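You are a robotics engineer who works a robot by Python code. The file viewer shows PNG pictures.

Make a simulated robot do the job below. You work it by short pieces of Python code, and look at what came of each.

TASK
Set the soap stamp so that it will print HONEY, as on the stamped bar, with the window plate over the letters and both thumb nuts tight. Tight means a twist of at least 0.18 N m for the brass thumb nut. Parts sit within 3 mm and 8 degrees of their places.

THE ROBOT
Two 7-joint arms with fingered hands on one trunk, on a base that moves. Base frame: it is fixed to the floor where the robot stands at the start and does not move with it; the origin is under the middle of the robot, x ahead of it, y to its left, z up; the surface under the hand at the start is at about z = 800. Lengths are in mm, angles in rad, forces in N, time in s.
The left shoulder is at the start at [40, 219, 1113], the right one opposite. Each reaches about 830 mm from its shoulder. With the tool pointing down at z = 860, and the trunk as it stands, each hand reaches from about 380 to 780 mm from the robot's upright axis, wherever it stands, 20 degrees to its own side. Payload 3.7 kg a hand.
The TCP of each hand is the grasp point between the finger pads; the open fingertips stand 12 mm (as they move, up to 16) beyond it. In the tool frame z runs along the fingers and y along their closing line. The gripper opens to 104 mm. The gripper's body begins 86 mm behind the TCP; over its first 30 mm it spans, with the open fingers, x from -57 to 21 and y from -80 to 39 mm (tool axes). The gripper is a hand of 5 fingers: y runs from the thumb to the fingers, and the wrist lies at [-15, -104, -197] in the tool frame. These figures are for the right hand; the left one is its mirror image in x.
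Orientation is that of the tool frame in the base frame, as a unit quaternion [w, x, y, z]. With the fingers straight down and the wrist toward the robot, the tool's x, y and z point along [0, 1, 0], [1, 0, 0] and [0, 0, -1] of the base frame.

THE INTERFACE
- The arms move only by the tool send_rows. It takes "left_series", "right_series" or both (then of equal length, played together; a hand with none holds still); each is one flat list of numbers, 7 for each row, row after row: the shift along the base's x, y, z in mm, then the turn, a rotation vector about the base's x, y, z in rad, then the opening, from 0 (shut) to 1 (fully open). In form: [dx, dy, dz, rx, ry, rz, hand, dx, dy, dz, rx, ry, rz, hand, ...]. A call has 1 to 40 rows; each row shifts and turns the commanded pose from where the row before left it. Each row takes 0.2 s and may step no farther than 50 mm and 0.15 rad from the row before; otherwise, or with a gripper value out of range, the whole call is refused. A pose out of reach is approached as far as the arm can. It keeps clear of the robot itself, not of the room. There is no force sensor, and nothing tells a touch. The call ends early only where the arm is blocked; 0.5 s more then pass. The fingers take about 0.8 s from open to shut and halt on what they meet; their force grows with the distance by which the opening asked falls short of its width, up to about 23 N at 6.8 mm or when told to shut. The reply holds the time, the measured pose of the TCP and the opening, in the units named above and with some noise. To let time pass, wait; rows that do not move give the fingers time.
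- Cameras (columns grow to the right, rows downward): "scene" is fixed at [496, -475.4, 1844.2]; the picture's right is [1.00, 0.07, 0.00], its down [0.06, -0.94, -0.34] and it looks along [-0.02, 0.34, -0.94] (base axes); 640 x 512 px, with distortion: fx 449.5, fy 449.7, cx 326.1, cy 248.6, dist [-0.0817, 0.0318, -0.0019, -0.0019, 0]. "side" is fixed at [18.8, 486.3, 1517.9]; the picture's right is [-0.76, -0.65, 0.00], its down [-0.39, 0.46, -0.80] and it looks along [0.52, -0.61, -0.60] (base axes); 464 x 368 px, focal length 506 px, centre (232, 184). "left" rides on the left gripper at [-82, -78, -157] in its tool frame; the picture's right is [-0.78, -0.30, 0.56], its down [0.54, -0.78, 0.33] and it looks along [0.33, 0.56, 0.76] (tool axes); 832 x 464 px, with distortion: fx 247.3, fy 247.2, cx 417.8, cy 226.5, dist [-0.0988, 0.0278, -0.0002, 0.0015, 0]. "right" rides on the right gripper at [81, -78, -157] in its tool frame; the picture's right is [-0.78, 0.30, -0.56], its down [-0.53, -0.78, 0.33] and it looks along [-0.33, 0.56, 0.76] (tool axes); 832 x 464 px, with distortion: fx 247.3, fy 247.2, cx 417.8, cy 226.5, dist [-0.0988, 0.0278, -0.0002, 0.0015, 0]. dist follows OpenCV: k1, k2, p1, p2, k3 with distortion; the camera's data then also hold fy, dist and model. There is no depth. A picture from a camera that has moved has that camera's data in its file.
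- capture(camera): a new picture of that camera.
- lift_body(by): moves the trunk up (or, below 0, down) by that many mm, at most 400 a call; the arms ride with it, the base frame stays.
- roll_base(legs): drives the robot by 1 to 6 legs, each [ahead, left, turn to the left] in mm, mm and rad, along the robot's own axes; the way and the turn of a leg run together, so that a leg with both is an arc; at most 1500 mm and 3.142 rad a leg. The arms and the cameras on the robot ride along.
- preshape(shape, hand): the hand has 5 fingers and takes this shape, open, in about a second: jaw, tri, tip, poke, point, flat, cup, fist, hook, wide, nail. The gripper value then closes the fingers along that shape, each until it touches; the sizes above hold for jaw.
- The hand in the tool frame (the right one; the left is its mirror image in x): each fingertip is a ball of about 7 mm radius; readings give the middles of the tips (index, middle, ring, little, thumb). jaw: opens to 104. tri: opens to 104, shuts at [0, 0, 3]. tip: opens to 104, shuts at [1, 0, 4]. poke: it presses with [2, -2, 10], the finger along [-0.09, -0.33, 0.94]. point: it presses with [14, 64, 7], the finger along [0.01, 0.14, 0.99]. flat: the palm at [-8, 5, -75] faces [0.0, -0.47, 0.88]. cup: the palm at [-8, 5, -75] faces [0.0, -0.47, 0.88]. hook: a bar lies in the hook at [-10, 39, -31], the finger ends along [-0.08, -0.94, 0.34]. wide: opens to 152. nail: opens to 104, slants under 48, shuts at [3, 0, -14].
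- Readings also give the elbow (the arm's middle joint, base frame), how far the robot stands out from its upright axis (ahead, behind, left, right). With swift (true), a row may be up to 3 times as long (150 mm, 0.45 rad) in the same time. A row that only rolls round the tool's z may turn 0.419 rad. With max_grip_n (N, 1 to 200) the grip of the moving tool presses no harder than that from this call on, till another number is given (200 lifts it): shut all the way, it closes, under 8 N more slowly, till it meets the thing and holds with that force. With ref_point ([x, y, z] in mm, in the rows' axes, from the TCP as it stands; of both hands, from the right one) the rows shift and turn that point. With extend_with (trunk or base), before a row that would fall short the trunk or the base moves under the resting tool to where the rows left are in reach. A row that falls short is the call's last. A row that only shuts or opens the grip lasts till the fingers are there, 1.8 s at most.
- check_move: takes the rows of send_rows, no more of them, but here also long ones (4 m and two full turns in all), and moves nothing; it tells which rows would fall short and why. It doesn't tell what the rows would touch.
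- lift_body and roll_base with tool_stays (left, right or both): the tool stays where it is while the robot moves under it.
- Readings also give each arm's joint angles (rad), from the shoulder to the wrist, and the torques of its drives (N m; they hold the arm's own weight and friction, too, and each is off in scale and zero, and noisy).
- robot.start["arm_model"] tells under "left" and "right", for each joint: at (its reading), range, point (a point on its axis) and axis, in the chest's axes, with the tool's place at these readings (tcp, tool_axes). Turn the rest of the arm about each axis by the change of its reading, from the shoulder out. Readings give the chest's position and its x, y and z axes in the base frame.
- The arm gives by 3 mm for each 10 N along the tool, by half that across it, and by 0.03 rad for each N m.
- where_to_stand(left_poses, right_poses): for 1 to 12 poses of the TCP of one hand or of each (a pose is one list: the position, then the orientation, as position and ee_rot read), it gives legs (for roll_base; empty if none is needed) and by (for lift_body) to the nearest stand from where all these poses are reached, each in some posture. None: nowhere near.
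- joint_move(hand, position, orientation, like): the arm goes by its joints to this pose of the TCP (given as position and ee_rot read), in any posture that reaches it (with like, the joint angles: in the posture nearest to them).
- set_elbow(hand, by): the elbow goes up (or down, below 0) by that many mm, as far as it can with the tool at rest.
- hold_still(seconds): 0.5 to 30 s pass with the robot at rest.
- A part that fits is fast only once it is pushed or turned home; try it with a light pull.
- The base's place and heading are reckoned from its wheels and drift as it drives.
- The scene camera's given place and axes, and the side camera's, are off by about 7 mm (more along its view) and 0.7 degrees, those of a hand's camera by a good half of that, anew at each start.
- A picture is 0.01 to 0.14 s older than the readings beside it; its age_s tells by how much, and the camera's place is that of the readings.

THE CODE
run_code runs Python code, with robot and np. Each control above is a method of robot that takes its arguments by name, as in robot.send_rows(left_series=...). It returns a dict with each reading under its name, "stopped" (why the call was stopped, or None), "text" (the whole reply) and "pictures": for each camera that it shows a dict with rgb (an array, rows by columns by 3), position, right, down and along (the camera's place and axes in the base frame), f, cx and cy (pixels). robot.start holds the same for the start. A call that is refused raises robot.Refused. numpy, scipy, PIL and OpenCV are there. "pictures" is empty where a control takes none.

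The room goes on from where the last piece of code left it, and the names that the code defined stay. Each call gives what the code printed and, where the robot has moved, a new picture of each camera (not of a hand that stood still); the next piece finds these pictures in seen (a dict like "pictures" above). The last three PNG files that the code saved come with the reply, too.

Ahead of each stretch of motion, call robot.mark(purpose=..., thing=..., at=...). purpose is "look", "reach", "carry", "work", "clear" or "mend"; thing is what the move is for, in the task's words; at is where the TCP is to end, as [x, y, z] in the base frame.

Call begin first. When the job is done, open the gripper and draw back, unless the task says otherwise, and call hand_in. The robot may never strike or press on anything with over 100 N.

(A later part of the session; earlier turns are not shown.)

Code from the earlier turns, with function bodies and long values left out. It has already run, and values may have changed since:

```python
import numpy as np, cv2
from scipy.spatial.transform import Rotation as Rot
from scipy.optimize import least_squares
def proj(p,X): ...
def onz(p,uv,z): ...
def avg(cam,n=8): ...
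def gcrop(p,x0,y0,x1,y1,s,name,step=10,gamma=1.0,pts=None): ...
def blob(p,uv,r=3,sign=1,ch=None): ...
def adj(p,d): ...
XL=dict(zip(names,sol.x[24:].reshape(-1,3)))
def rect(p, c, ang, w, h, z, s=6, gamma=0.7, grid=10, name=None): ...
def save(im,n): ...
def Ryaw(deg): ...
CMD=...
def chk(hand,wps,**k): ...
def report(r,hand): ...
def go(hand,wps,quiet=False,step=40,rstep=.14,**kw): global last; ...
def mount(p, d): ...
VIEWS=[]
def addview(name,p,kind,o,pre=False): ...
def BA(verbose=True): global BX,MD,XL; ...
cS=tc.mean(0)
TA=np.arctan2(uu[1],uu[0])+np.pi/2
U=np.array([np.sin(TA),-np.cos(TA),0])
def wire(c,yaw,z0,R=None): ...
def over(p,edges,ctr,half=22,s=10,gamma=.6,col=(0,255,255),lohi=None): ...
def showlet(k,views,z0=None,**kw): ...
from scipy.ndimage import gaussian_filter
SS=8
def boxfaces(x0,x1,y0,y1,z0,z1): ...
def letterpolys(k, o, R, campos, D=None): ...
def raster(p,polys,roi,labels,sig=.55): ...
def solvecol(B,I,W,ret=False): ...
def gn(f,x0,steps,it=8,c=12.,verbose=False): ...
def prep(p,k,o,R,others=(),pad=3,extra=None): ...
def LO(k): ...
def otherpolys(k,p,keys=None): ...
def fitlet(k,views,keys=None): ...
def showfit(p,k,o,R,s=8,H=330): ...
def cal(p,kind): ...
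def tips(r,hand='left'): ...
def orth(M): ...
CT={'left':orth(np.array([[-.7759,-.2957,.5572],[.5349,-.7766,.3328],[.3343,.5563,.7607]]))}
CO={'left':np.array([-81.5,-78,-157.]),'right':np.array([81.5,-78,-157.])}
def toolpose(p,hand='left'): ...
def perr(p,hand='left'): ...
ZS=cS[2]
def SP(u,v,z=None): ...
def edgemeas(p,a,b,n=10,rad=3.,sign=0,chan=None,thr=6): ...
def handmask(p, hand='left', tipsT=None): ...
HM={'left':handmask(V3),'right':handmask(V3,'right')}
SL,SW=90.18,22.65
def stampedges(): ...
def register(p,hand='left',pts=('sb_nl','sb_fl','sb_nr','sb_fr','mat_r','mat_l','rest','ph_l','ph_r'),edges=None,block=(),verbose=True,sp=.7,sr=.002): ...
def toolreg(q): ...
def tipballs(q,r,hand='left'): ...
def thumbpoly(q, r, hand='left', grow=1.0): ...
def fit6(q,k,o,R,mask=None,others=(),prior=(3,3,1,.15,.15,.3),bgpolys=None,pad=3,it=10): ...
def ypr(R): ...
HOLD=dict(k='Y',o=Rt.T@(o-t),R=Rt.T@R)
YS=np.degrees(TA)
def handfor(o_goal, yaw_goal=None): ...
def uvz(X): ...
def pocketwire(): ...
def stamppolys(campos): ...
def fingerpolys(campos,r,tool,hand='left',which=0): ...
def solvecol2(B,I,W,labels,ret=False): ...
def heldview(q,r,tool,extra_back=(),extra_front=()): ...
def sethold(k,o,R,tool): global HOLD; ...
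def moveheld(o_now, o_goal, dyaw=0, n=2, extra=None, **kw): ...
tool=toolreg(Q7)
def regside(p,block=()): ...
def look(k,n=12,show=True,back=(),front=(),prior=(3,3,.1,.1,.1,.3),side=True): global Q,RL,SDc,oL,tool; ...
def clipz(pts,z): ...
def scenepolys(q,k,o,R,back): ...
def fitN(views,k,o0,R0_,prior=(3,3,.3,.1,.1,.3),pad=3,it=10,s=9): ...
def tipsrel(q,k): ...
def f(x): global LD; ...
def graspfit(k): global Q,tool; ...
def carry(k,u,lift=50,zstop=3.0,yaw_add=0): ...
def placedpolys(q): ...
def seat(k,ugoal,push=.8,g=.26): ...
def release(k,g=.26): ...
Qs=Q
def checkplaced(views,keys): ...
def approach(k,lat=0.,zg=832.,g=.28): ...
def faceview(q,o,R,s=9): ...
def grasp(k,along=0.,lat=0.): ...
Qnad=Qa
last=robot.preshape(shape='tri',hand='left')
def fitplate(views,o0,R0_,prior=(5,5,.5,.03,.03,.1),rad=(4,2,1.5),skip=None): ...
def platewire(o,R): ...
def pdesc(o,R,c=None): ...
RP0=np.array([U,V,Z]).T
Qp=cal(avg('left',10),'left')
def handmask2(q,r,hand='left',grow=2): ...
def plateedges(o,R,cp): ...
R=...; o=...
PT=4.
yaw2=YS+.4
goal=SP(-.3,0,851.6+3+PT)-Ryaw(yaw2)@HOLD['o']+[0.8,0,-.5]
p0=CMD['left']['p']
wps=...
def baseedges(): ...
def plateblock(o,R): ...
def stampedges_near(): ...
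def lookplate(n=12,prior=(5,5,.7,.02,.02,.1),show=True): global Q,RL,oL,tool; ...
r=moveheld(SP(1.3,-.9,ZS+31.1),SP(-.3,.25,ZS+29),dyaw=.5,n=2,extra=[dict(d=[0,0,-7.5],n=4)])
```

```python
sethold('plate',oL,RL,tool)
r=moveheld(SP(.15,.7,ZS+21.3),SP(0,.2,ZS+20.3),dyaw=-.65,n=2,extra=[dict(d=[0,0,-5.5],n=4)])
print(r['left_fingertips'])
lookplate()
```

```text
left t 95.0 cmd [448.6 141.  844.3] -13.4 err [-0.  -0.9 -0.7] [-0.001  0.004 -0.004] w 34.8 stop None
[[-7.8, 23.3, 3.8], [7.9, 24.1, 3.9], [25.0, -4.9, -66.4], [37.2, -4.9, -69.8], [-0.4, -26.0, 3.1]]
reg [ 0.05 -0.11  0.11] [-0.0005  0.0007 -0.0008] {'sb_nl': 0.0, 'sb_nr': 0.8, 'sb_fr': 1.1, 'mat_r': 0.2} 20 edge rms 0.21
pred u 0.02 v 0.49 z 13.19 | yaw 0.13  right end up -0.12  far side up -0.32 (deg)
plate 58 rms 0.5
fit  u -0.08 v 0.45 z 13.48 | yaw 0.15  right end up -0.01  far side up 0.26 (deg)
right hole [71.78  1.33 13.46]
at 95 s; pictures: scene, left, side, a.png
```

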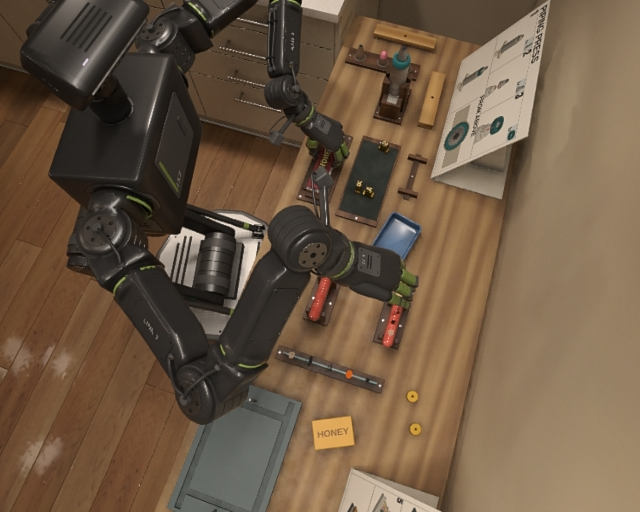

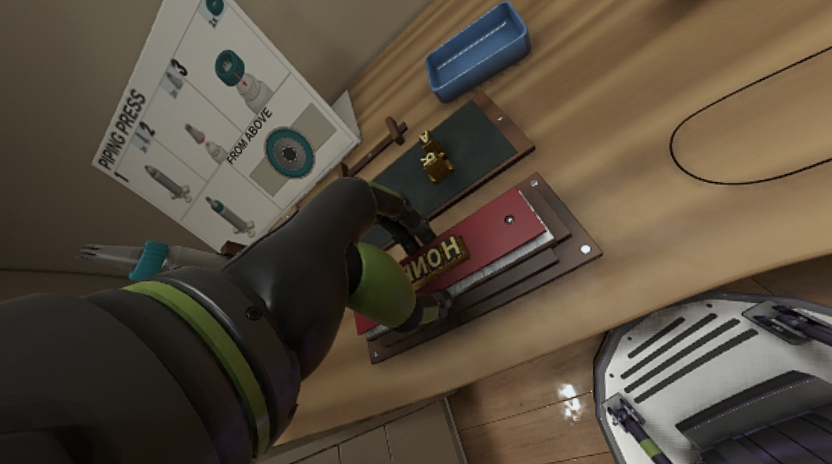

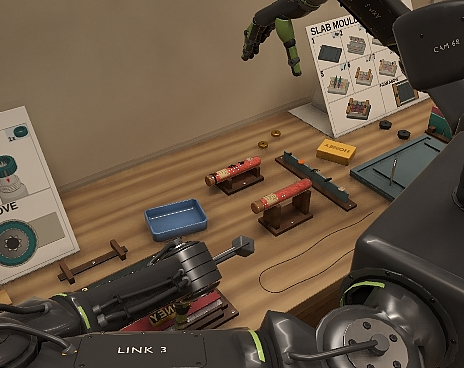

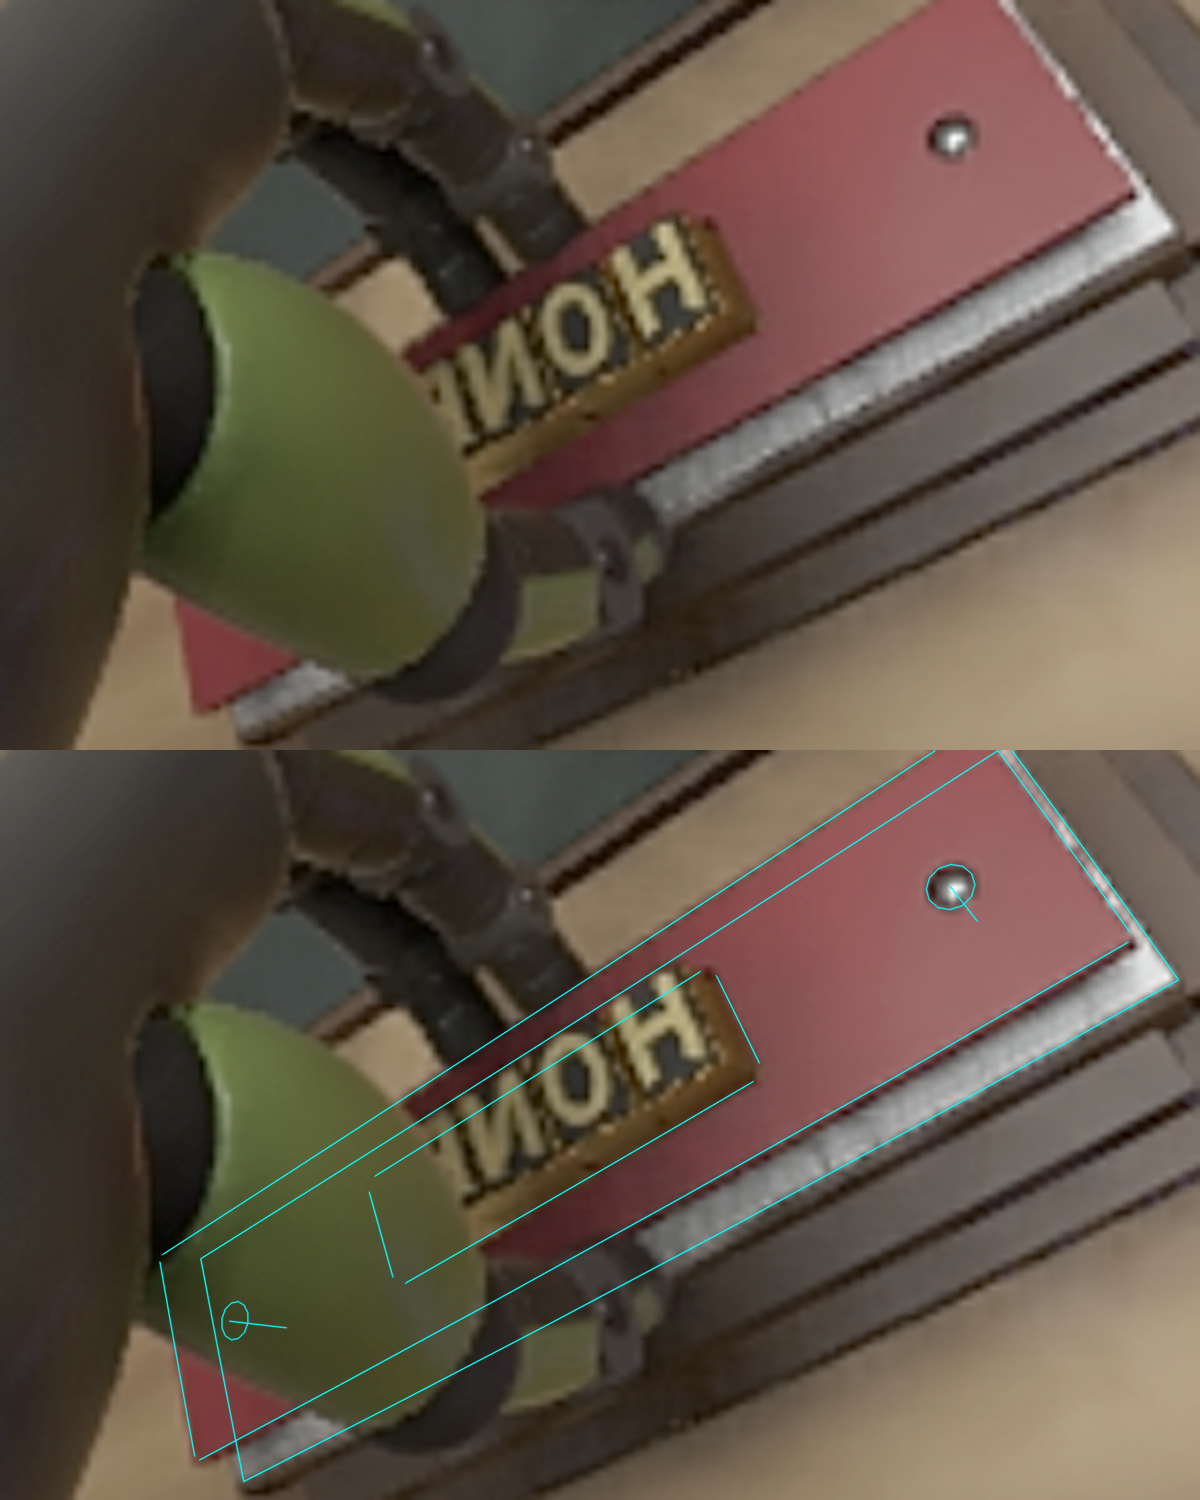

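```python
r=go('left',[dict(d=[0,0,-5.2],n=3)])
park=np.array([470.,385.,955.])
robot.mark(purpose='clear',thing='window plate',at=[float(x) for x in park])
r=go('left',[dict(g=.52,n=1)])
wps=[dict(d=[0,0,14],n=1),dict(d=[0,2,28],n=1),dict(d=[2,16,26],n=1,yaw=CMD['left']['yaw']-5),dict(p=park,yaw=-65,g=.4)]
chk('left',wps); r=go('left',wps)
Qk=register(avg('left',10),pts=('sb_nl','sb_fl','sb_nr','sb_fr','mat_r','mat_l','rest'),edges=stampedges_near())
SDk=cal(avg('side',4),'side')
oPl,RPl,M=fitplate([(Qk,handmask2(Qk,last))],SP(0,.2,ZS+4.6),RP0,prior=(3,3,3,.03,.03,.05),skip=lambda X:abs(X[0])<50 and X[1]>-19 or abs(X[1])<11 and abs(X[0])<40); print(pdesc(oPl,RPl))
save(over(Qk,[],SP(0,0,835),half=(90,90),s=6,gamma=.8),'a.png')
save(over(SDk,[],SP(0,0,835),half=(70,50),s=8,gamma=.8),'b.png')
```

```text
left t 95.8 cmd [448.6 141.  839.1] -13.4 err [-0.2 -0.1  1.3] [ 0.001 -0.002 -0.002] w 35.2 stop None
left t 97.3 cmd [448.6 141.  839.1] -13.4 err [-1.6 -1.1  0.6] [ 0.     0.003 -0.004] w 54.2 stop None
9 every row is in reach
left t 100.1 cmd [470. 385. 955.] -65.0 err [-0.5 -0.1 -0.6] [ 0.001 -0.006  0.003] w 42.9 stop None
reg [0.17 0.08 0.15] [-0.0027  0.0011 -0.0012] {'sb_nl': 0.2, 'sb_fl': 0.1, 'sb_nr': 0.6, 'sb_fr': 2.5, 'mat_r': 0.4, 'mat_l': 0.9} 35 edge rms 0.37
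plate 92 rms 0.44
u 10.33 v 6.86 z -8.47 | yaw -0.95  right end up 2.29  far side up -1.34 (deg)
at 100 s; pictures: scene, left, side, a.png, b.png
```

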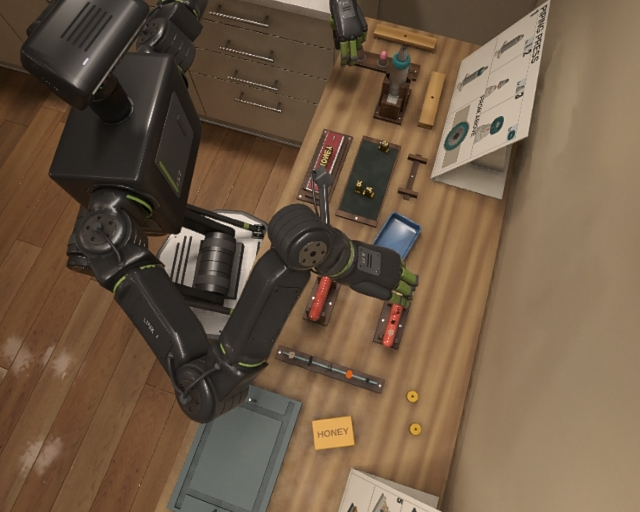

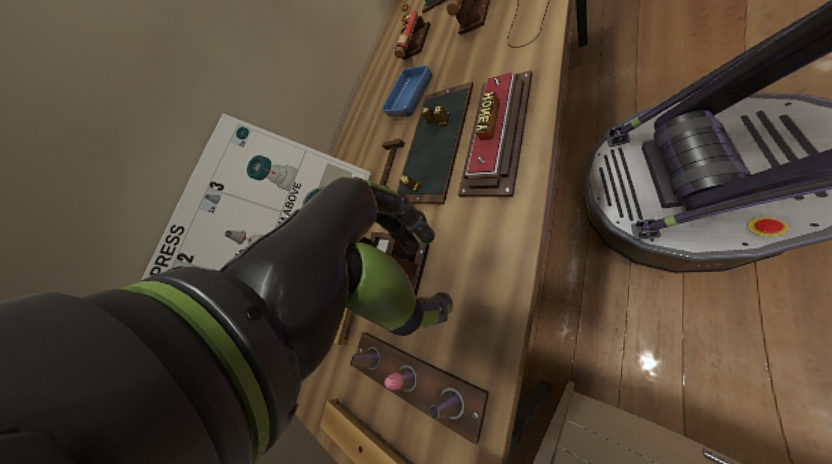

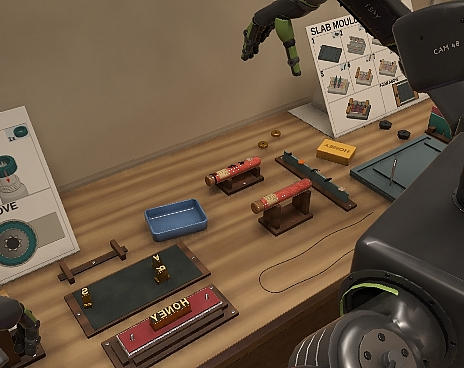

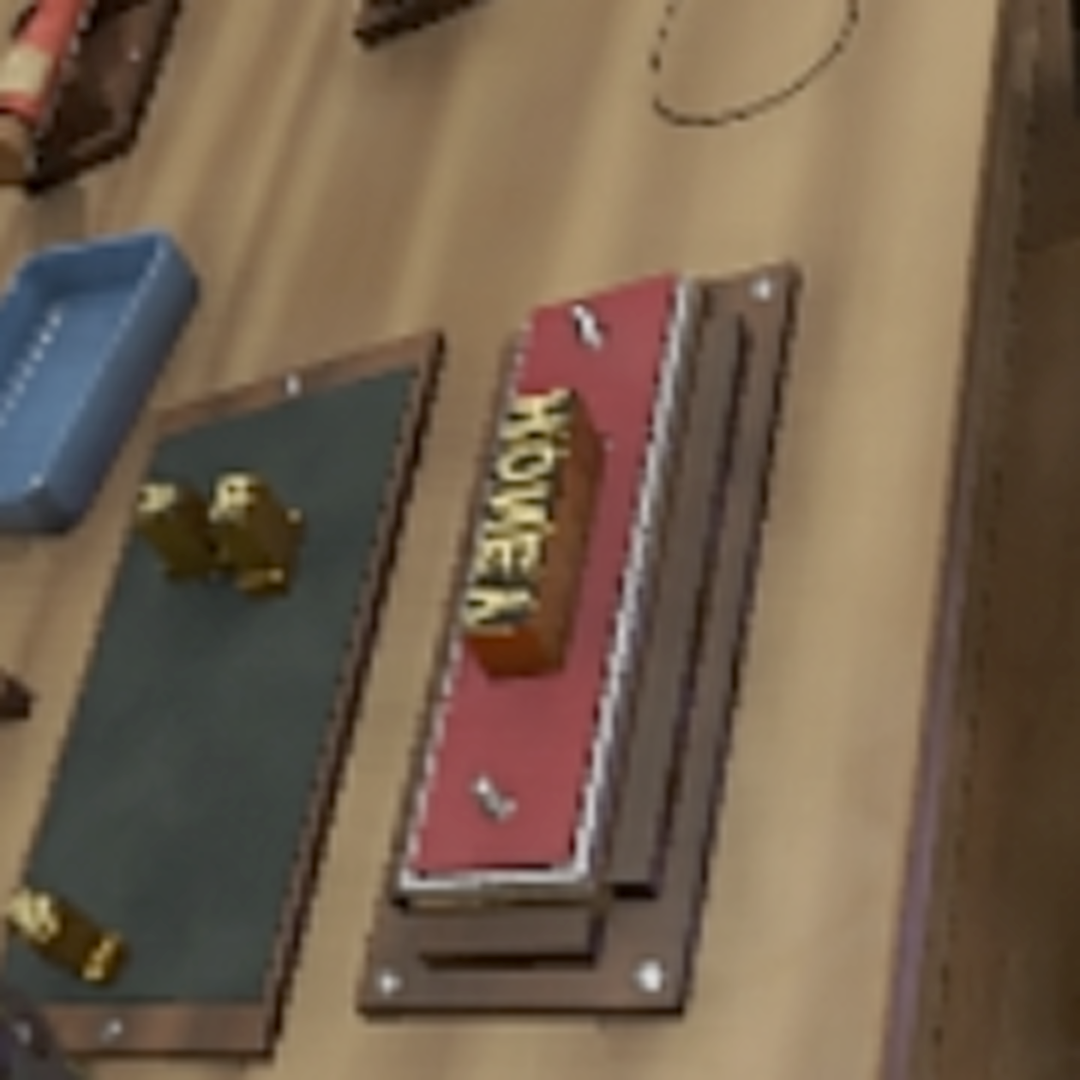

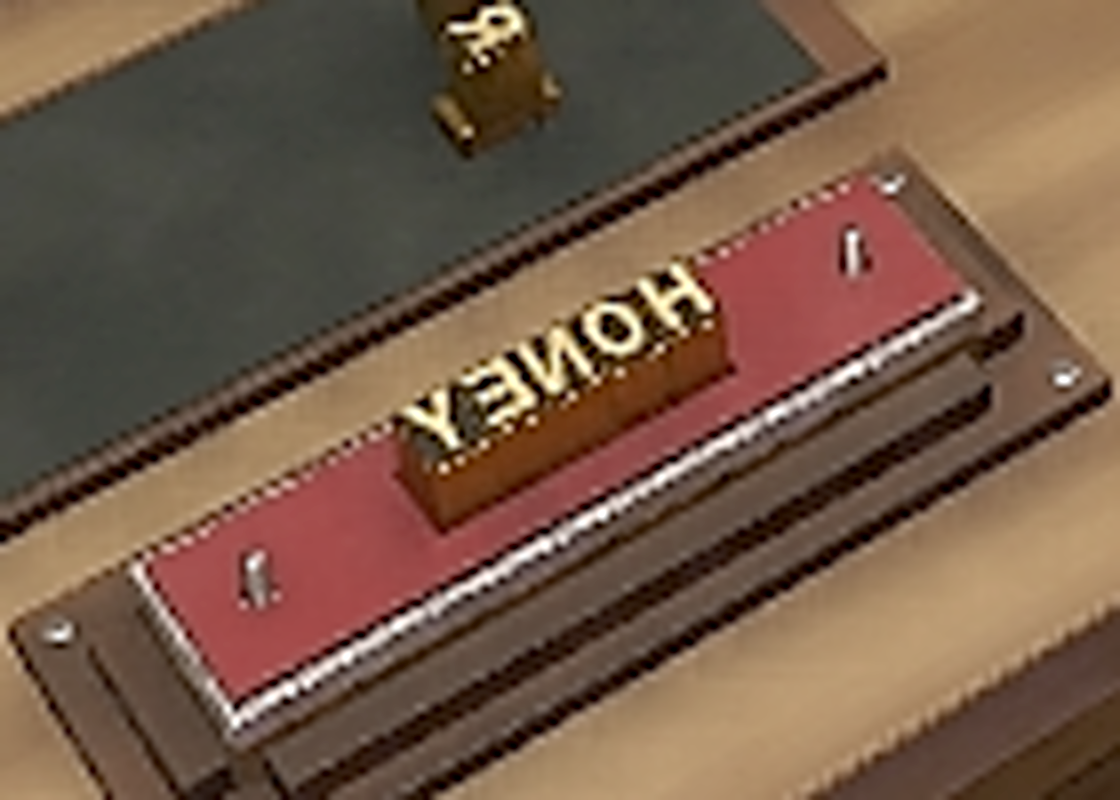

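```python
SCk=cal(avg('scene',4),'scene')
for k in ('nut1','nut2'):
    b=blob(SCk,proj(SCk,XL[k]),3,-1,0); print(k,XL[k].round(1),onz(SCk,b,XL[k][2]).round(1))
n1=XL['nut1'].copy()
robot.mark(purpose='reach',thing='brass thumb nut',at=[float(n1[0]),float(n1[1]),812.])
last=robot.preshape(shape='tri',hand='right'); print(last['right_fingertips'],last['right_position'])
RVk=avg('right',6); print(perr(RVk,'right'))
wps=[dict(p=[n1[0]-8,n1[1]+8,880],yaw=0,g=.42),dict(p=[n1[0],n1[1],838],n=2)]
STL=SP(-72,.2); STR=SP(72,.2)
chk('right',wps+[dict(p=[n1[0],n1[1],810]),dict(d=[0,0,80]),dict(p=STL+[0,0,70],yaw=45,step=50),dict(p=STL+[0,0,25]),dict(yaw=-10)])
```

```text
nut1 [ 685.5 -423.4  808.8] [ 685.4 -423.8  808.8]
nut2 [ 693.7 -492.   808.8] [ 694.  -492.2  808.8]
[[9.1, 58.7, 3.5], [-8.4, 59.3, 4.5], [-25.2, -6.8, -54.1], [-35.7, -8.4, -56.0], [0.6, -58.3, 1.7]] [552.6, -256.2, 1125.9]
(array([-0.5 ,  1.4 ,  1.61]), array([-0.0003,  0.0015, -0.0021]))
36 every row is in reach
at 101 s; pictures: scene, side
```

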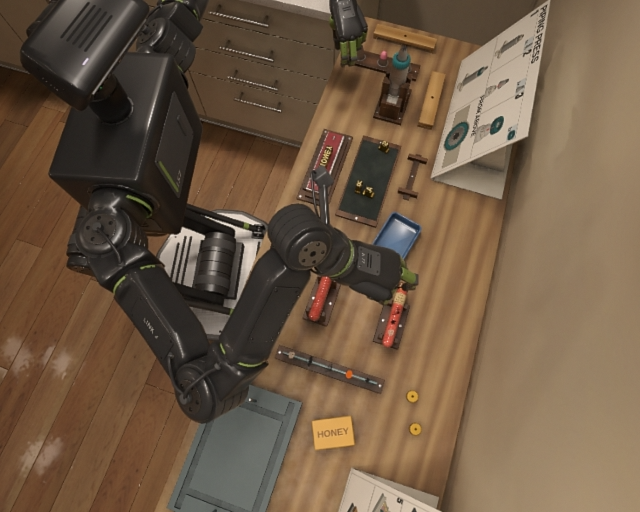

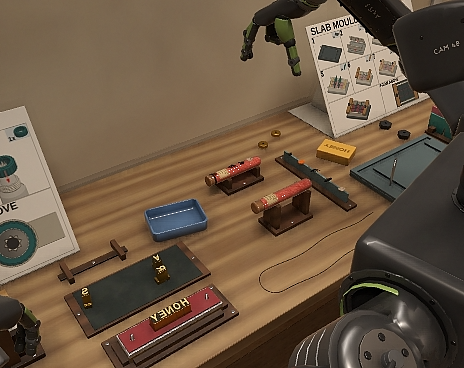

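```python
CMD['right']['p']=CMD['right']['p']+[-.7,.8,.3]
wps=[dict(p=[n1[0]-8,n1[1]+8,880],yaw=0,g=.42),dict(p=[n1[0],n1[1],838],n=2)]
r=go('right',wps); print(r['right_fingertips'],r['right_joint angles'])
RN1=avg('right',16); print(perr(RN1,'right')); lastRN1=last
q=cal(RN1,'right'); q['hand']='right'; t,Rt=toolreg(q); T=np.array(r['right_fingertips'])@Rt.T+t
_=gcrop(RN1,330,200,470,340,7,'a.png',gamma=.7,pts=proj(q,np.vstack([T[[0,1,4]],XL['nut1'],XL['nut2']])))
SDn=cal(avg('side',4),'side'); _=gcrop(SDn,235,95,305,165,12,'b.png',gamma=.7,pts=proj(SDn,T[[0,1,4]]))
```

```text
right t 103.7 cmd [ 685.5 -423.4  838. ] 0.0 err [ 0.6 -0.1 -0.9] [0.    0.003 0.   ] w 42.1 stop None
[[8.4, 28.3, 3.6], [-8.9, 28.4, 4.6], [-24.5, -7.6, -55.6], [-37.4, -7.7, -62.3], [0.4, -29.3, 2.8]] [1.077, 0.913, -0.972, 1.15, -2.018, 0.984, -2.976]
(array([-0.33,  0.46, -1.11]), array([-0.0006,  0.0033, -0.0006]))
at 104 s; pictures: scene, right, side, a.png, b.png
```

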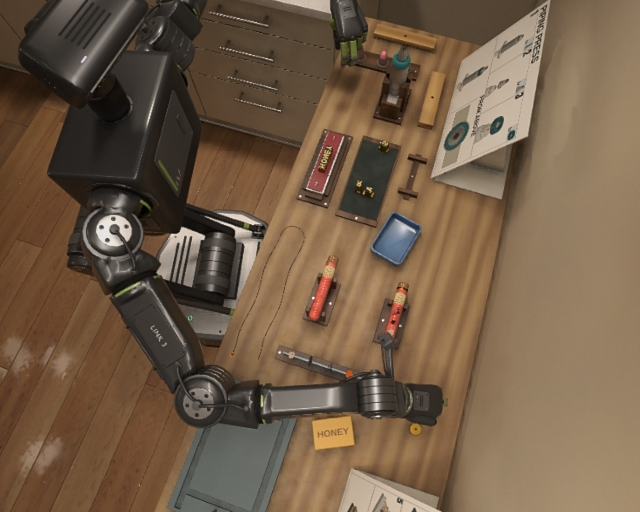

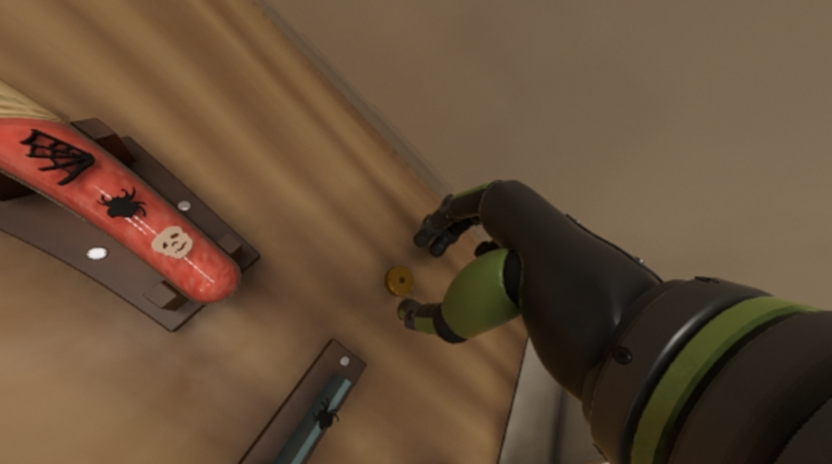

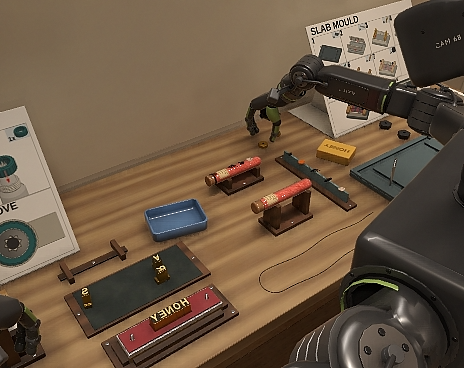

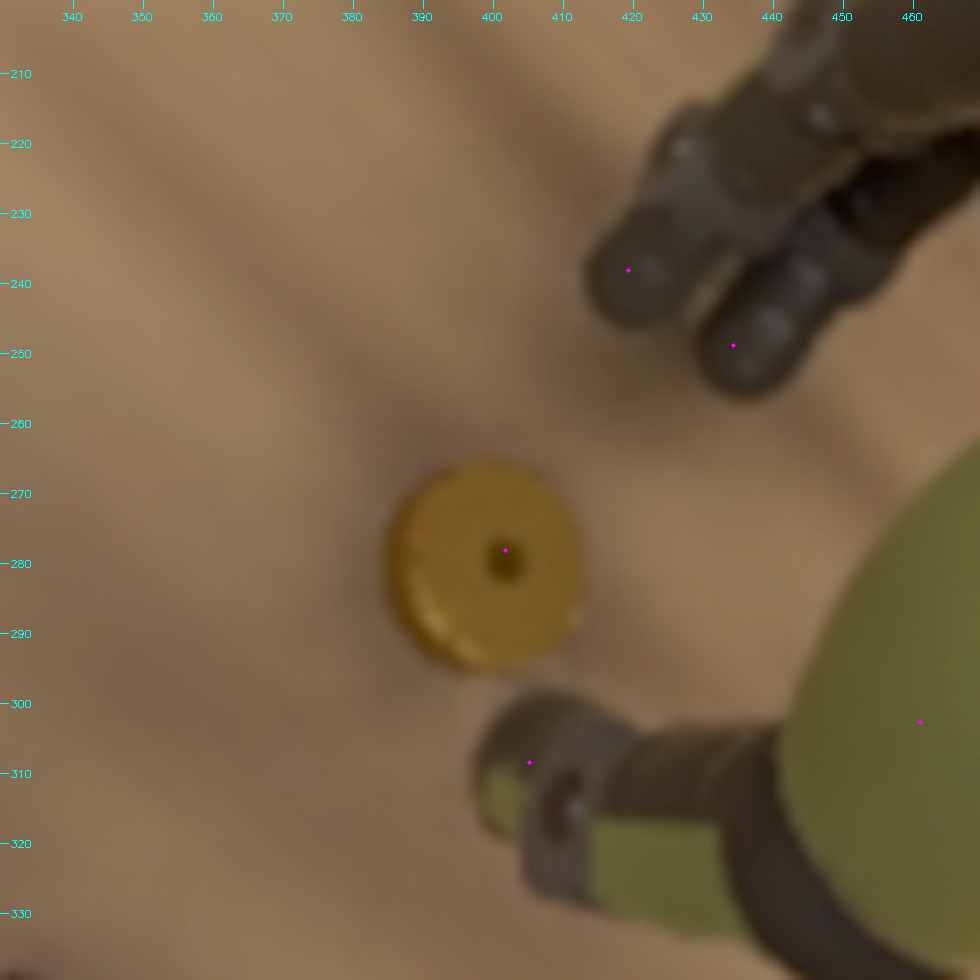

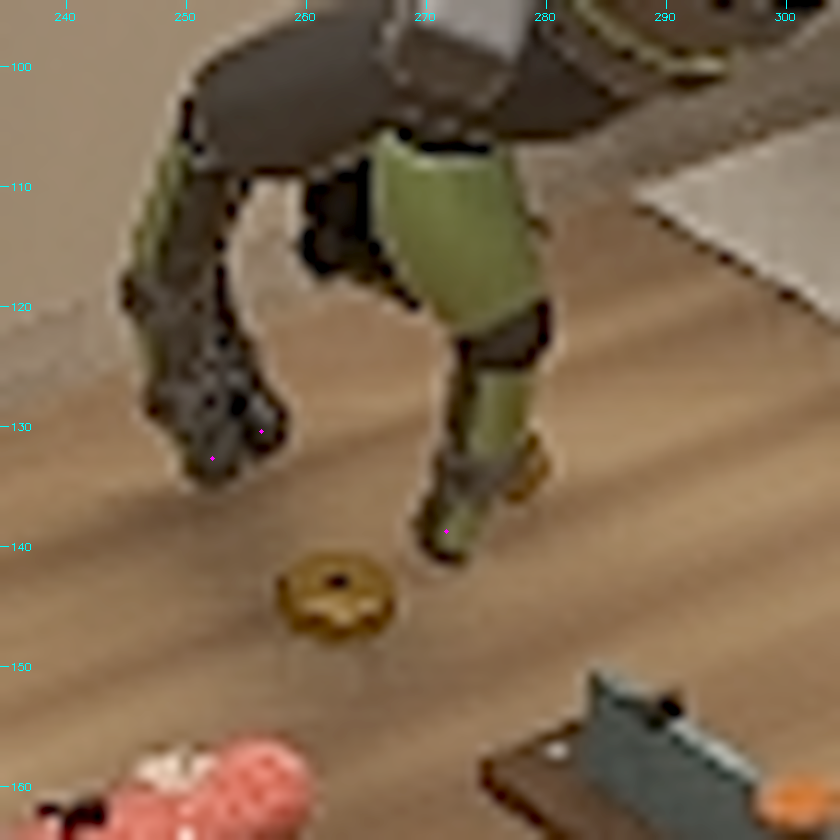

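```python
for v in VIEWS:
    if v['name']=='A0side': v['o'].pop('sb_fr',None)
addview('RN1',RN1,'right',dict(nut1=blob(RN1,(402,280),6,-1,0),rail_f=blob(RN1,(345,361),6),st2=blob(RN1,(97,254),14)))
qk=cal(RVk,'right'); addview('RVk',RVk,'right',{k:blob(RVk,proj(qk,XL[k]),r_) for k,r_ in dict(sb_fr=7,mat_r=5,st1=4,st2=3,rail_n=4,rest=4).items()})
TIPOBS=[('right',np.array(lastRN1['right_fingertips'][i]),np.array(uv)) for i,uv in ((0,(420.5,238.7)),(1,(436,249.3)),(4,(408,309.3)))]
def BA2(verbose=True):
    global MD,XL
    names=sorted({k for v in VIEWS for k in v['o'] if sum(k in w['o'] for w in VIEWS)>1})
    fixed=['sb_nl','sb_fl','sb_nr','sb_fr','mat_l','mat_r','t_nl','t_fl','t_nr','t_fr','ph_l','ph_r','rest']
    free=[k for k in names if k not in fixed]
    vs=[v for v in VIEWS if v['kind']!='left']; hv=[i for i,v in enumerate(vs) if v['kind']=='right']; cs=['scene','side','right']
    n0=18+6*len(hv)
    def cam(x,i):
        v=vs[i]; j=cs.index(v['kind']); q=mount(v['p'],x[6*j:6*j+6])
        if i in hv:
            k=18+6*hv.index(i); d=x[k:k+6].copy()
            if v['pre']: d=d+np.array([BX[24],BX[25],0,0,0,BX[26]])
            q=adj(q,d)
        return q
    tcam=dict(RN1); tcam['position']=CO['right']; tcam['right'],tcam['down'],tcam['along']=CT['right']
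    def res(x):
        X=dict(XL); X.update(zip(free,x[n0:].reshape(-1,3))); r=[]
        for i,v in enumerate(vs):
            ks=[k for k in v['o'] if k in X]
            r.append(((proj(cam(x,i),np.array([X[k] for k in ks]))-np.array([v['o'][k] for k in ks]))/.4).ravel())
        for j in range(3):
            s=1 if j<2 else .6; r+=[x[6*j:6*j+3]/(5*s),x[6*j+3:6*j+6]/(.008*s)]
        r.append((x[18:n0].reshape(-1,6)/[.5,.5,.5,.0015,.0015,.0015]).ravel())
        for h,P3,uv in TIPOBS: r.append((proj(mount(tcam,x[12:18]),P3)-uv)/.7)
        for g in (['rail_n','rail_f'],['nut1','nut2']):
            zs=np.array([X[k][2] for k in g]); r.append((zs-zs.mean())/.15)
        return np.concatenate(r)
    s=least_squares(res,np.r_[MD['scene'],MD['side'],MD['right'],np.zeros(6*len(hv)),np.ravel([XL[k] for k in free])],loss='soft_l1',x_scale='jac')
    for j,c in enumerate(cs): MD[c]=s.x[6*j:6*j+6]
    XL.update(zip(free,s.x[n0:].reshape(-1,3)))
    for i,v in enumerate(vs):
        v['c']=cam(s.x,i); v['c']['hand']='right'; e={k:np.linalg.norm(proj(v['c'],XL[k])-uv) for k,uv in v['o'].items() if k in XL}
        print(v['name'],'rms %.2f'%np.sqrt(np.mean(np.square(list(e.values())))),{k:round(float(x),1) for k,x in e.items() if x>.7}, s.x[18+6*hv.index(i):24+6*hv.index(i)].round(4) if i in hv else '')
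    print('right mount',MD['right'].round(4),[(proj(mount(tcam,MD['right']),P3)-uv).round(1) for h,P3,uv in TIPOBS])
    for k in free: print(k,XL[k].round(1),end='; ')
BA2(); VW={v['name']:v for v in VIEWS}
q=VW['RN1']['c']; t,Rt=toolreg(q); print('\ntcp',t)
def circ(c,r,R=np.eye(3),n=24):
    p_=[c+R@np.array([r*np.cos(a),r*np.sin(a),0]) for a in np.linspace(0,2*np.pi,n+1)]; return [np.array(e) for e in zip(p_[:-1],p_[1:])]
n1=XL['nut1']
W=circ(n1,13)+circ(n1,2.6)+circ(n1-[0,0,n1[2]-800],13)
save(np.hstack([over(q,e,n1,half=26,s=11,gamma=.7) for e in ([],W)]),'a.png')
save(np.hstack([over(VW['A0side']['c'],e,n1,half=12,s=24,gamma=.7) for e in ([],W)]),'b.png')
save(np.vstack([rect(q,n1,0,40,40,n1[2],12,grid=5)]),'c.png')
```

```text
A0scene rms 0.21 {} 
A0side rms 0.53 {'rail_f': 1.5} 
A0right rms 0.23 {} [-0.1008 -0.3439  0.2179  0.0002  0.0003  0.002 ]
RN1 rms 0.12 {} [ 0.1346 -0.13    0.1273  0.0003  0.0002 -0.0005]
RVk rms 0.22 {} [-0.0712  0.0036 -0.214   0.0001 -0.0005 -0.0004]
right mount [-3.6104  0.0644  2.1835  0.      0.0005 -0.0018] [array([ 0.2, -0.1]), array([-0.2,  0. ]), array([-1.3, -0.2])]
nut1 [ 684.7 -423.   808.1]; nut2 [ 693.3 -491.4  808.1]; orange [ 541.1 -387.8  831.5]; rail_f [ 611.7 -404.6  805.4]; rail_n [ 381.9 -349.5  805.4]; st1 [ 446.9 -218.   804.7]; st2 [ 612.3 -257.   806.1]; 
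tcp [ 685.34519575 -423.07864337  837.06341498]
at 104 s; pictures: a.png, b.png, c.png
```

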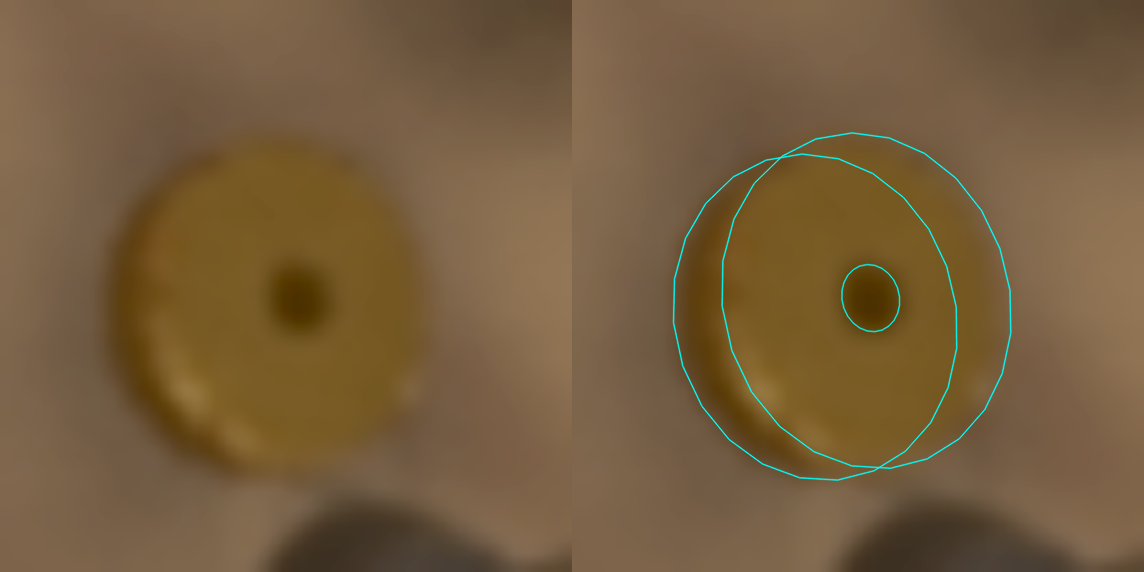

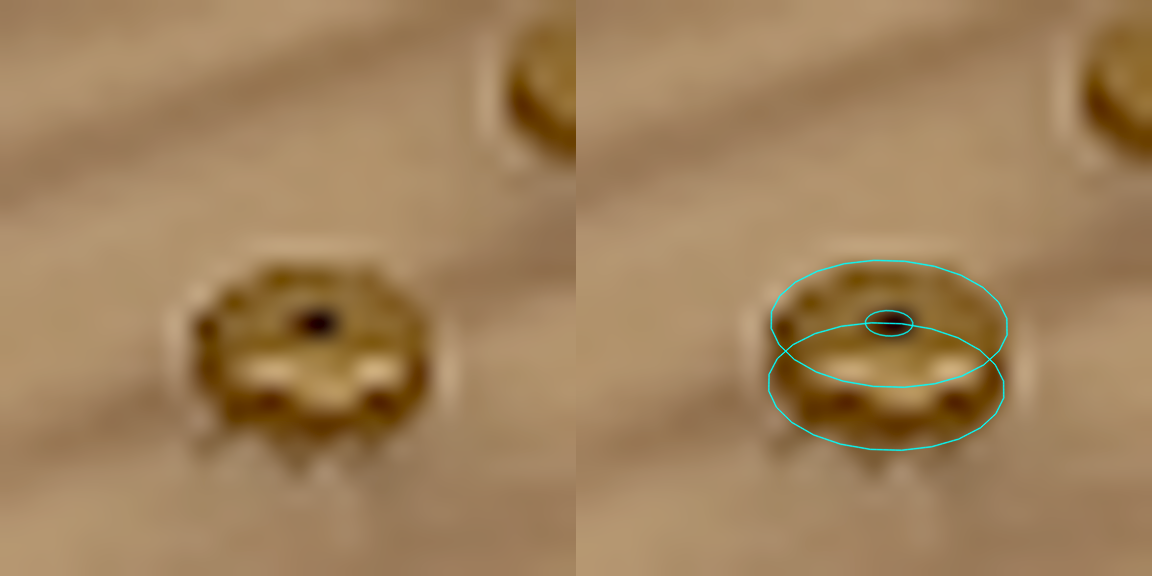

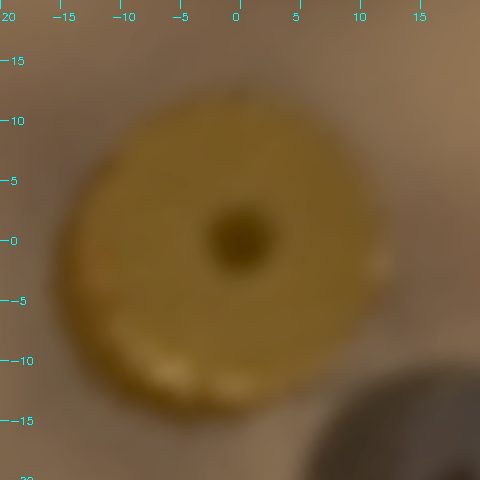

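```python
def sweep(qa,qb,c,w,h,zs):
    out=[]
    for z in zs:
        a,b=[rect(q,c,TA,w,h,z,1,gamma=1,grid=0).astype(float).mean(2) for q in(qa,qb)]
        a,b=[gaussian_filter(x,2)-gaussian_filter(x,9) for x in(a,b)]; a,b=a[8:-8,8:-8],b[8:-8,8:-8]
        out.append((a*b).sum()/np.sqrt((a*a).sum()*(b*b).sum()))
    return zs[int(np.argmax(out))],round(max(out),2)
zs=np.arange(792,808,.5)
print(sweep(VW['V1']['c'],Qs,np.array([385,-20.]),90,110,zs),sweep(VW['V1']['c'],VW['A0right']['c'],np.array([350,-70.]),110,90,zs),sweep(Qs,VW['A0right']['c'],np.array([350,-70.]),110,90,zs))
print(sweep(VW['RN1']['c'],VW['A0right']['c'],np.array([720,-320.]),110,90,zs),sweep(VW['RN1']['c'],VW['A0scene']['c'],np.array([720,-320.]),110,90,zs))
print(sweep(VW['A0side']['c'],VW['A0scene']['c'],np.array([330,-200.]),200,110,zs),sweep(VW['A0side']['c'],VW['RN1']['c'],np.array([720,-320.]),110,90,zs))
```

```text
(np.float64(799.0), np.float64(0.49)) (np.float64(799.0), np.float64(0.61)) (np.float64(798.5), np.float64(0.12))
(np.float64(801.0), np.float64(0.98)) (np.float64(794.5), np.float64(0.97))
(np.float64(799.5), np.float64(0.29)) (np.float64(801.5), np.float64(0.58))
at 104 s; pictures: none, as the robot has not moved
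```

```python
tgt=np.array([n1[0]-1.0,n1[1],809.3]); d=tgt-t
r=go('right',[dict(d=d*[1,1,.6],g=.37,n=2),dict(d=d*[0,0,.4],n=3)]); print(r['right_fingertips'])
r=go('right',[dict(g=0,n=1)],max_grip_n=8); print(r['right_fingertips'])
RN2=avg('right',12); lastRN2=last
robot.mark(purpose='carry',thing='brass thumb nut',at=[float(STL[0]),float(STL[1]),850.])
r=go('right',[dict(d=[0,0,6],n=1),dict(d=[0,0,16],n=2)]); print(r['right_fingertips'])
RN3=avg('right',12)
def rq(p): q=cal(p,'right'); q['hand']='right'; return q
for p in (RN2,RN3):
    q=rq(p); t,Rt=toolreg(q); print(t.round(1))
save(np.hstack([gcrop(p,385,235,455,310,8,None,gamma=.6) for p in (RN2,RN3)]),'a.png')
SDn=cal(avg('side',4),'side'); _=gcrop(SDn,240,110,290,160,14,'b.png',gamma=.7)
```

```text
right t 104.9 cmd [ 683.8 -423.3  810.2] 0.0 err [ 0.2 -0.2  1.5] [0. 0. 0.] w 39.6 stop None
[[8.2, 26.1, 4.1], [-9.0, 25.9, 4.4], [-24.5, -7.6, -55.6], [-35.5, -7.8, -62.3], [-0.2, -26.8, 3.0]]
right t 105.6 cmd [ 683.8 -423.3  810.2] 0.0 err [-0.2  0.1  1.7] [0.    0.003 0.   ] w 28.5 stop None
[[8.1, 19.8, 4.2], [-8.9, 18.1, 4.0], [-24.5, -7.6, -55.6], [-35.5, -7.8, -62.3], [0.8, -24.4, 2.9]]
right t 107.5 cmd [ 683.8 -423.3  832.2] 0.0 err [-0.7  0.3  0.3] [0.    0.003 0.   ] w 18.8 stop None
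[[7.7, 14.2, 4.0], [-8.3, 13.4, 3.1], [-24.9, -5.6, -63.5], [-36.1, -5.3, -69.5], [0.2, -18.8, 3.0]]
[ 683.1 -422.9  812.4]
[ 683.2 -422.   833.2]
at 107 s; pictures: scene, right, side, a.png, b.png
```

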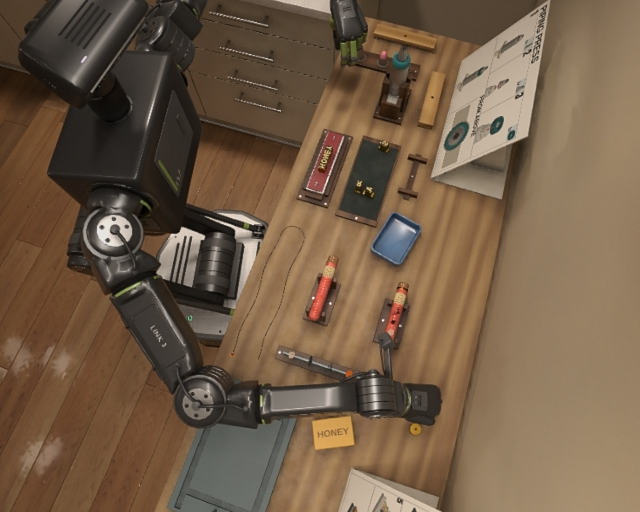

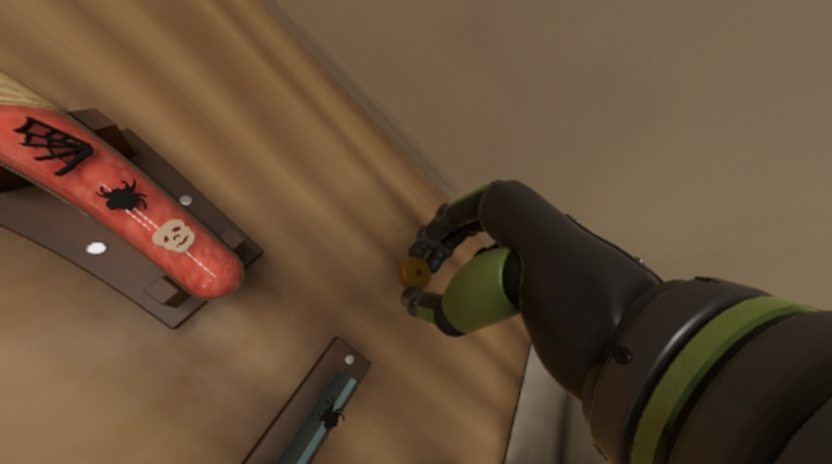

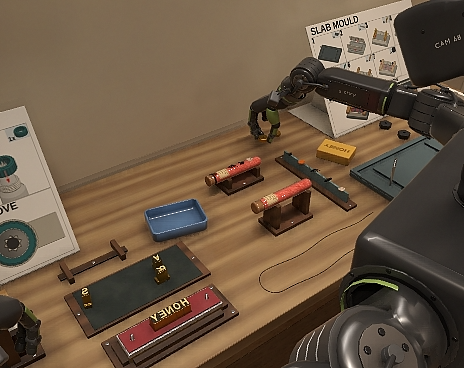

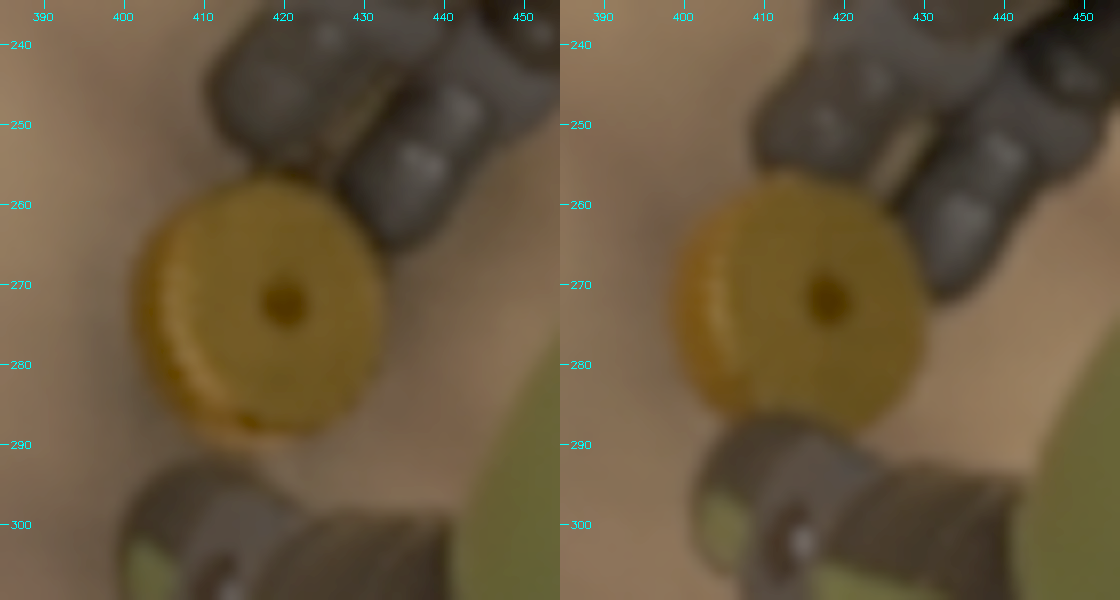

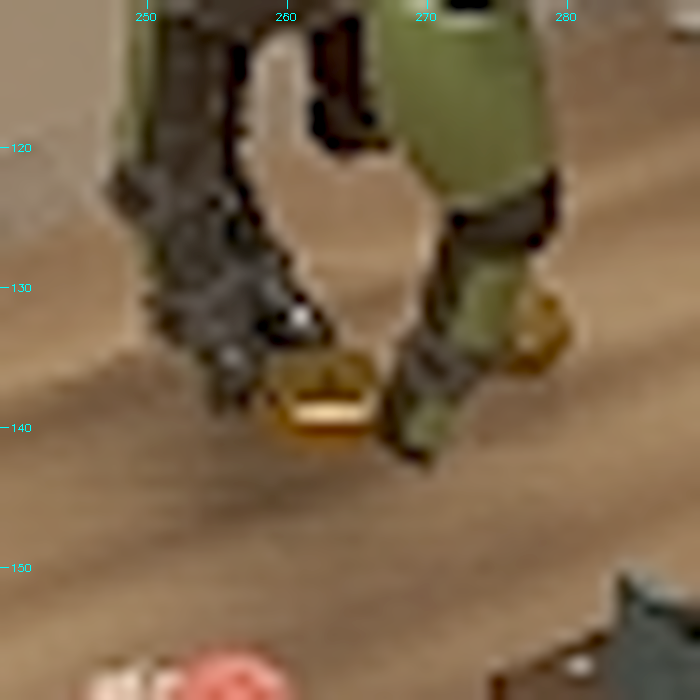

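```python
ND=dict(r=13.,h=8.5,c=1.2,hole=2.7)
def nutpolys(o,R,cp,D=None):
    D=D or ND; r,h,c=D['r'],D['h'],D['c']; a=np.linspace(0,2*np.pi,37)[:-1]
    ring=lambda rr,z:np.c_[rr*np.cos(a),rr*np.sin(a),np.full(36,z)]@R.T+o
    d=o-cp; d/=np.linalg.norm(d); e1=np.cross(d,[0,0,1.]); e1/=np.linalg.norm(e1); e2=np.cross(d,e1)
    def hull(P3):
        rel=P3-cp; xy=np.c_[rel@e1,rel@e2]/(rel@d)[:,None]; return P3[cv2.convexHull((xy*1000).astype(np.float32),returnPoints=False).ravel()]
    return [('nside',hull(np.vstack([ring(r-c,-h),ring(r,-h+c),ring(r,-c)]))),('ncham',hull(np.vstack([ring(r,-c),ring(r-c,0)]))),('ntop',ring(r-c,0)),('nhole',ring(D['hole'],0))]
def rasterN(p,polys,roi,labels,sig):
    x0,y0,x1,y1=roi; im=np.zeros(((y1-y0)*SS,(x1-x0)*SS),np.uint8)
    for lab,pts in polys:
        if lab not in labels: labels.append(lab)
        cv2.fillPoly(im,[np.round(((proj(p,pts)-[x0,y0]+.5)*SS-.5)*16).astype(np.int32)],labels.index(lab),cv2.LINE_8,4)
    B=[cv2.resize((im==j).astype(np.float32),(x1-x0,y1-y0),interpolation=cv2.INTER_AREA) for j in range(len(labels))]
    return np.stack([cv2.GaussianBlur(m,(0,0),sig) if sig else m for m in B],-1)
def fpolys(cp,r,tool,hand,idx):
    out=[]
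    for i in idx:
        rr=dict(r)
        if i==1: rr[hand+'_fingertips']=[r[hand+'_fingertips'][1]]
        out+=[(n+str(i),p_) for n,p_ in fingerpolys(cp,rr,tool,hand,4 if i==4 else 0)]
    return out
def tiltR(a): return Rot.from_rotvec([a[0],a[1],0]).as_matrix()
def fitnut(views,o0,a0=(0,0),prior=(5,5,5,.3,.3),dims=False):
    # views: (camera, sigma, back polys, front polys)
    x=np.r_[0,0,0,a0,ND['r'],ND['h'],ND['c'],ND['hole']].astype(float); n=9 if dims else 5
    for rep in range(2):
        pre=[]
        for q,sg,bk,fr in views:
            pl=nutpolys(o0+x[:3],tiltR(x[3:5]),q['position']); uv=proj(q,np.vstack([p_ for _,p_ in pl])); pad=3
            roi=[int(uv[:,0].min())-pad-2,int(uv[:,1].min())-pad-2,int(uv[:,0].max())+pad+3,int(uv[:,1].max())+pad+3]
            I=255*np.sqrt(q['rgb'][roi[1]:roi[3],roi[0]:roi[2]].astype(np.float32)/255)
            W=cv2.dilate((1-rasterN(q,pl,roi,['bg'],0)[...,0]>.1).astype(np.uint8),cv2.getStructuringElement(cv2.MORPH_ELLIPSE,(2*pad+1,2*pad+1))).astype(np.float32)
            if len(fr): W*=1-cv2.dilate((1-rasterN(q,fr,roi,['bg'],0)[...,0]>.05).astype(np.uint8),np.ones((3,3),np.uint8))
            pre.append((roi,I,W))
        def f(y,ret=False):
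            z=np.r_[y,x[n:]]; D=dict(zip(('r','h','c','hole'),z[5:])); out=[]
            for (q,sg,bk,fr),(roi,I,W) in zip(views,pre):
                lab=['bg']; B=rasterN(q,list(bk)+nutpolys(o0+z[:3],tiltR(z[3:5]),q['position'],D),roi,lab,sg); out.append(solvecol2(B,I,W,lab,ret))
            return out if ret else np.r_[np.concatenate(out),15*np.r_[z[:3],z[3:5]-a0]/np.array(prior)]
        y,e=gn(f,x[:n],np.r_[np.minimum([.25,.25,.4,.03,.03],prior),.2,.4,.3,.2][:n],it=12,c=6.); x[:n]=y
    ims=[]
    for M,(roi,I,W) in zip(f(x[:n],True),pre):
        im=np.hstack([I,M*(.4+.6*W[...,None])]).clip(0,255).astype(np.uint8); ims.append(cv2.resize(im,(800,int(800*im.shape[0]/im.shape[1])),interpolation=cv2.INTER_CUBIC))
    if dims: print('dims',x[5:].round(2))
    return o0+x[:3],x[3:5],e,np.vstack(ims),x[5:]
q1=VW['RN1']['c']; tl=toolreg(q1)
o,a,e,im,dm=fitnut([(q1,1.,[],fpolys(q1['position'],lastRN1,tl,'right',[4])),(VW['A0side']['c'],.5,[],[]),(VW['A0scene']['c'],.6,[],[]),(VW['A0right']['c'],1.,[],[])],n1,prior=(3,3,3,.001,.001),dims=True); print(o,a,e); save(im,'a.png')
ND.update(zip(('r','h','c','hole'),dm))
def nutviews(q,r,hand='right',others=()):
    tl=toolreg(q); vs=[(q,1. if hand=='right' else .55,fpolys(q['position'],r,tl,hand,[0,1]),fpolys(q['position'],r,tl,hand,[4]))]
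    for c,sg in others: vs.append((c,sg,[],fpolys(c['position'],r,tl,hand,[0,1,4])))
    return vs
q3=rq(RN3); t,Rt=toolreg(q3)
for oth in ((),((SDn,.5),)):
    o,a,e,im,_=fitnut(nutviews(q3,last,others=oth),t+Rt@np.array([0,0,3.])); print((Rt.T@(o-t)).round(2),np.degrees(a).round(1),round(e,2))
save(im,'b.png')
```

```text
dims [13.15  7.72  1.14  2.28]
[ 684.83330823 -423.28364782  807.59418024] [-0.00009246  0.00045319] 4.820991117665202
[0.43 1.22 4.68] [1.1 1.4] 2.87
[1.19 0.48 3.15] [1.5 2.3] 3.07
at 107 s; pictures: a.png, b.png
```

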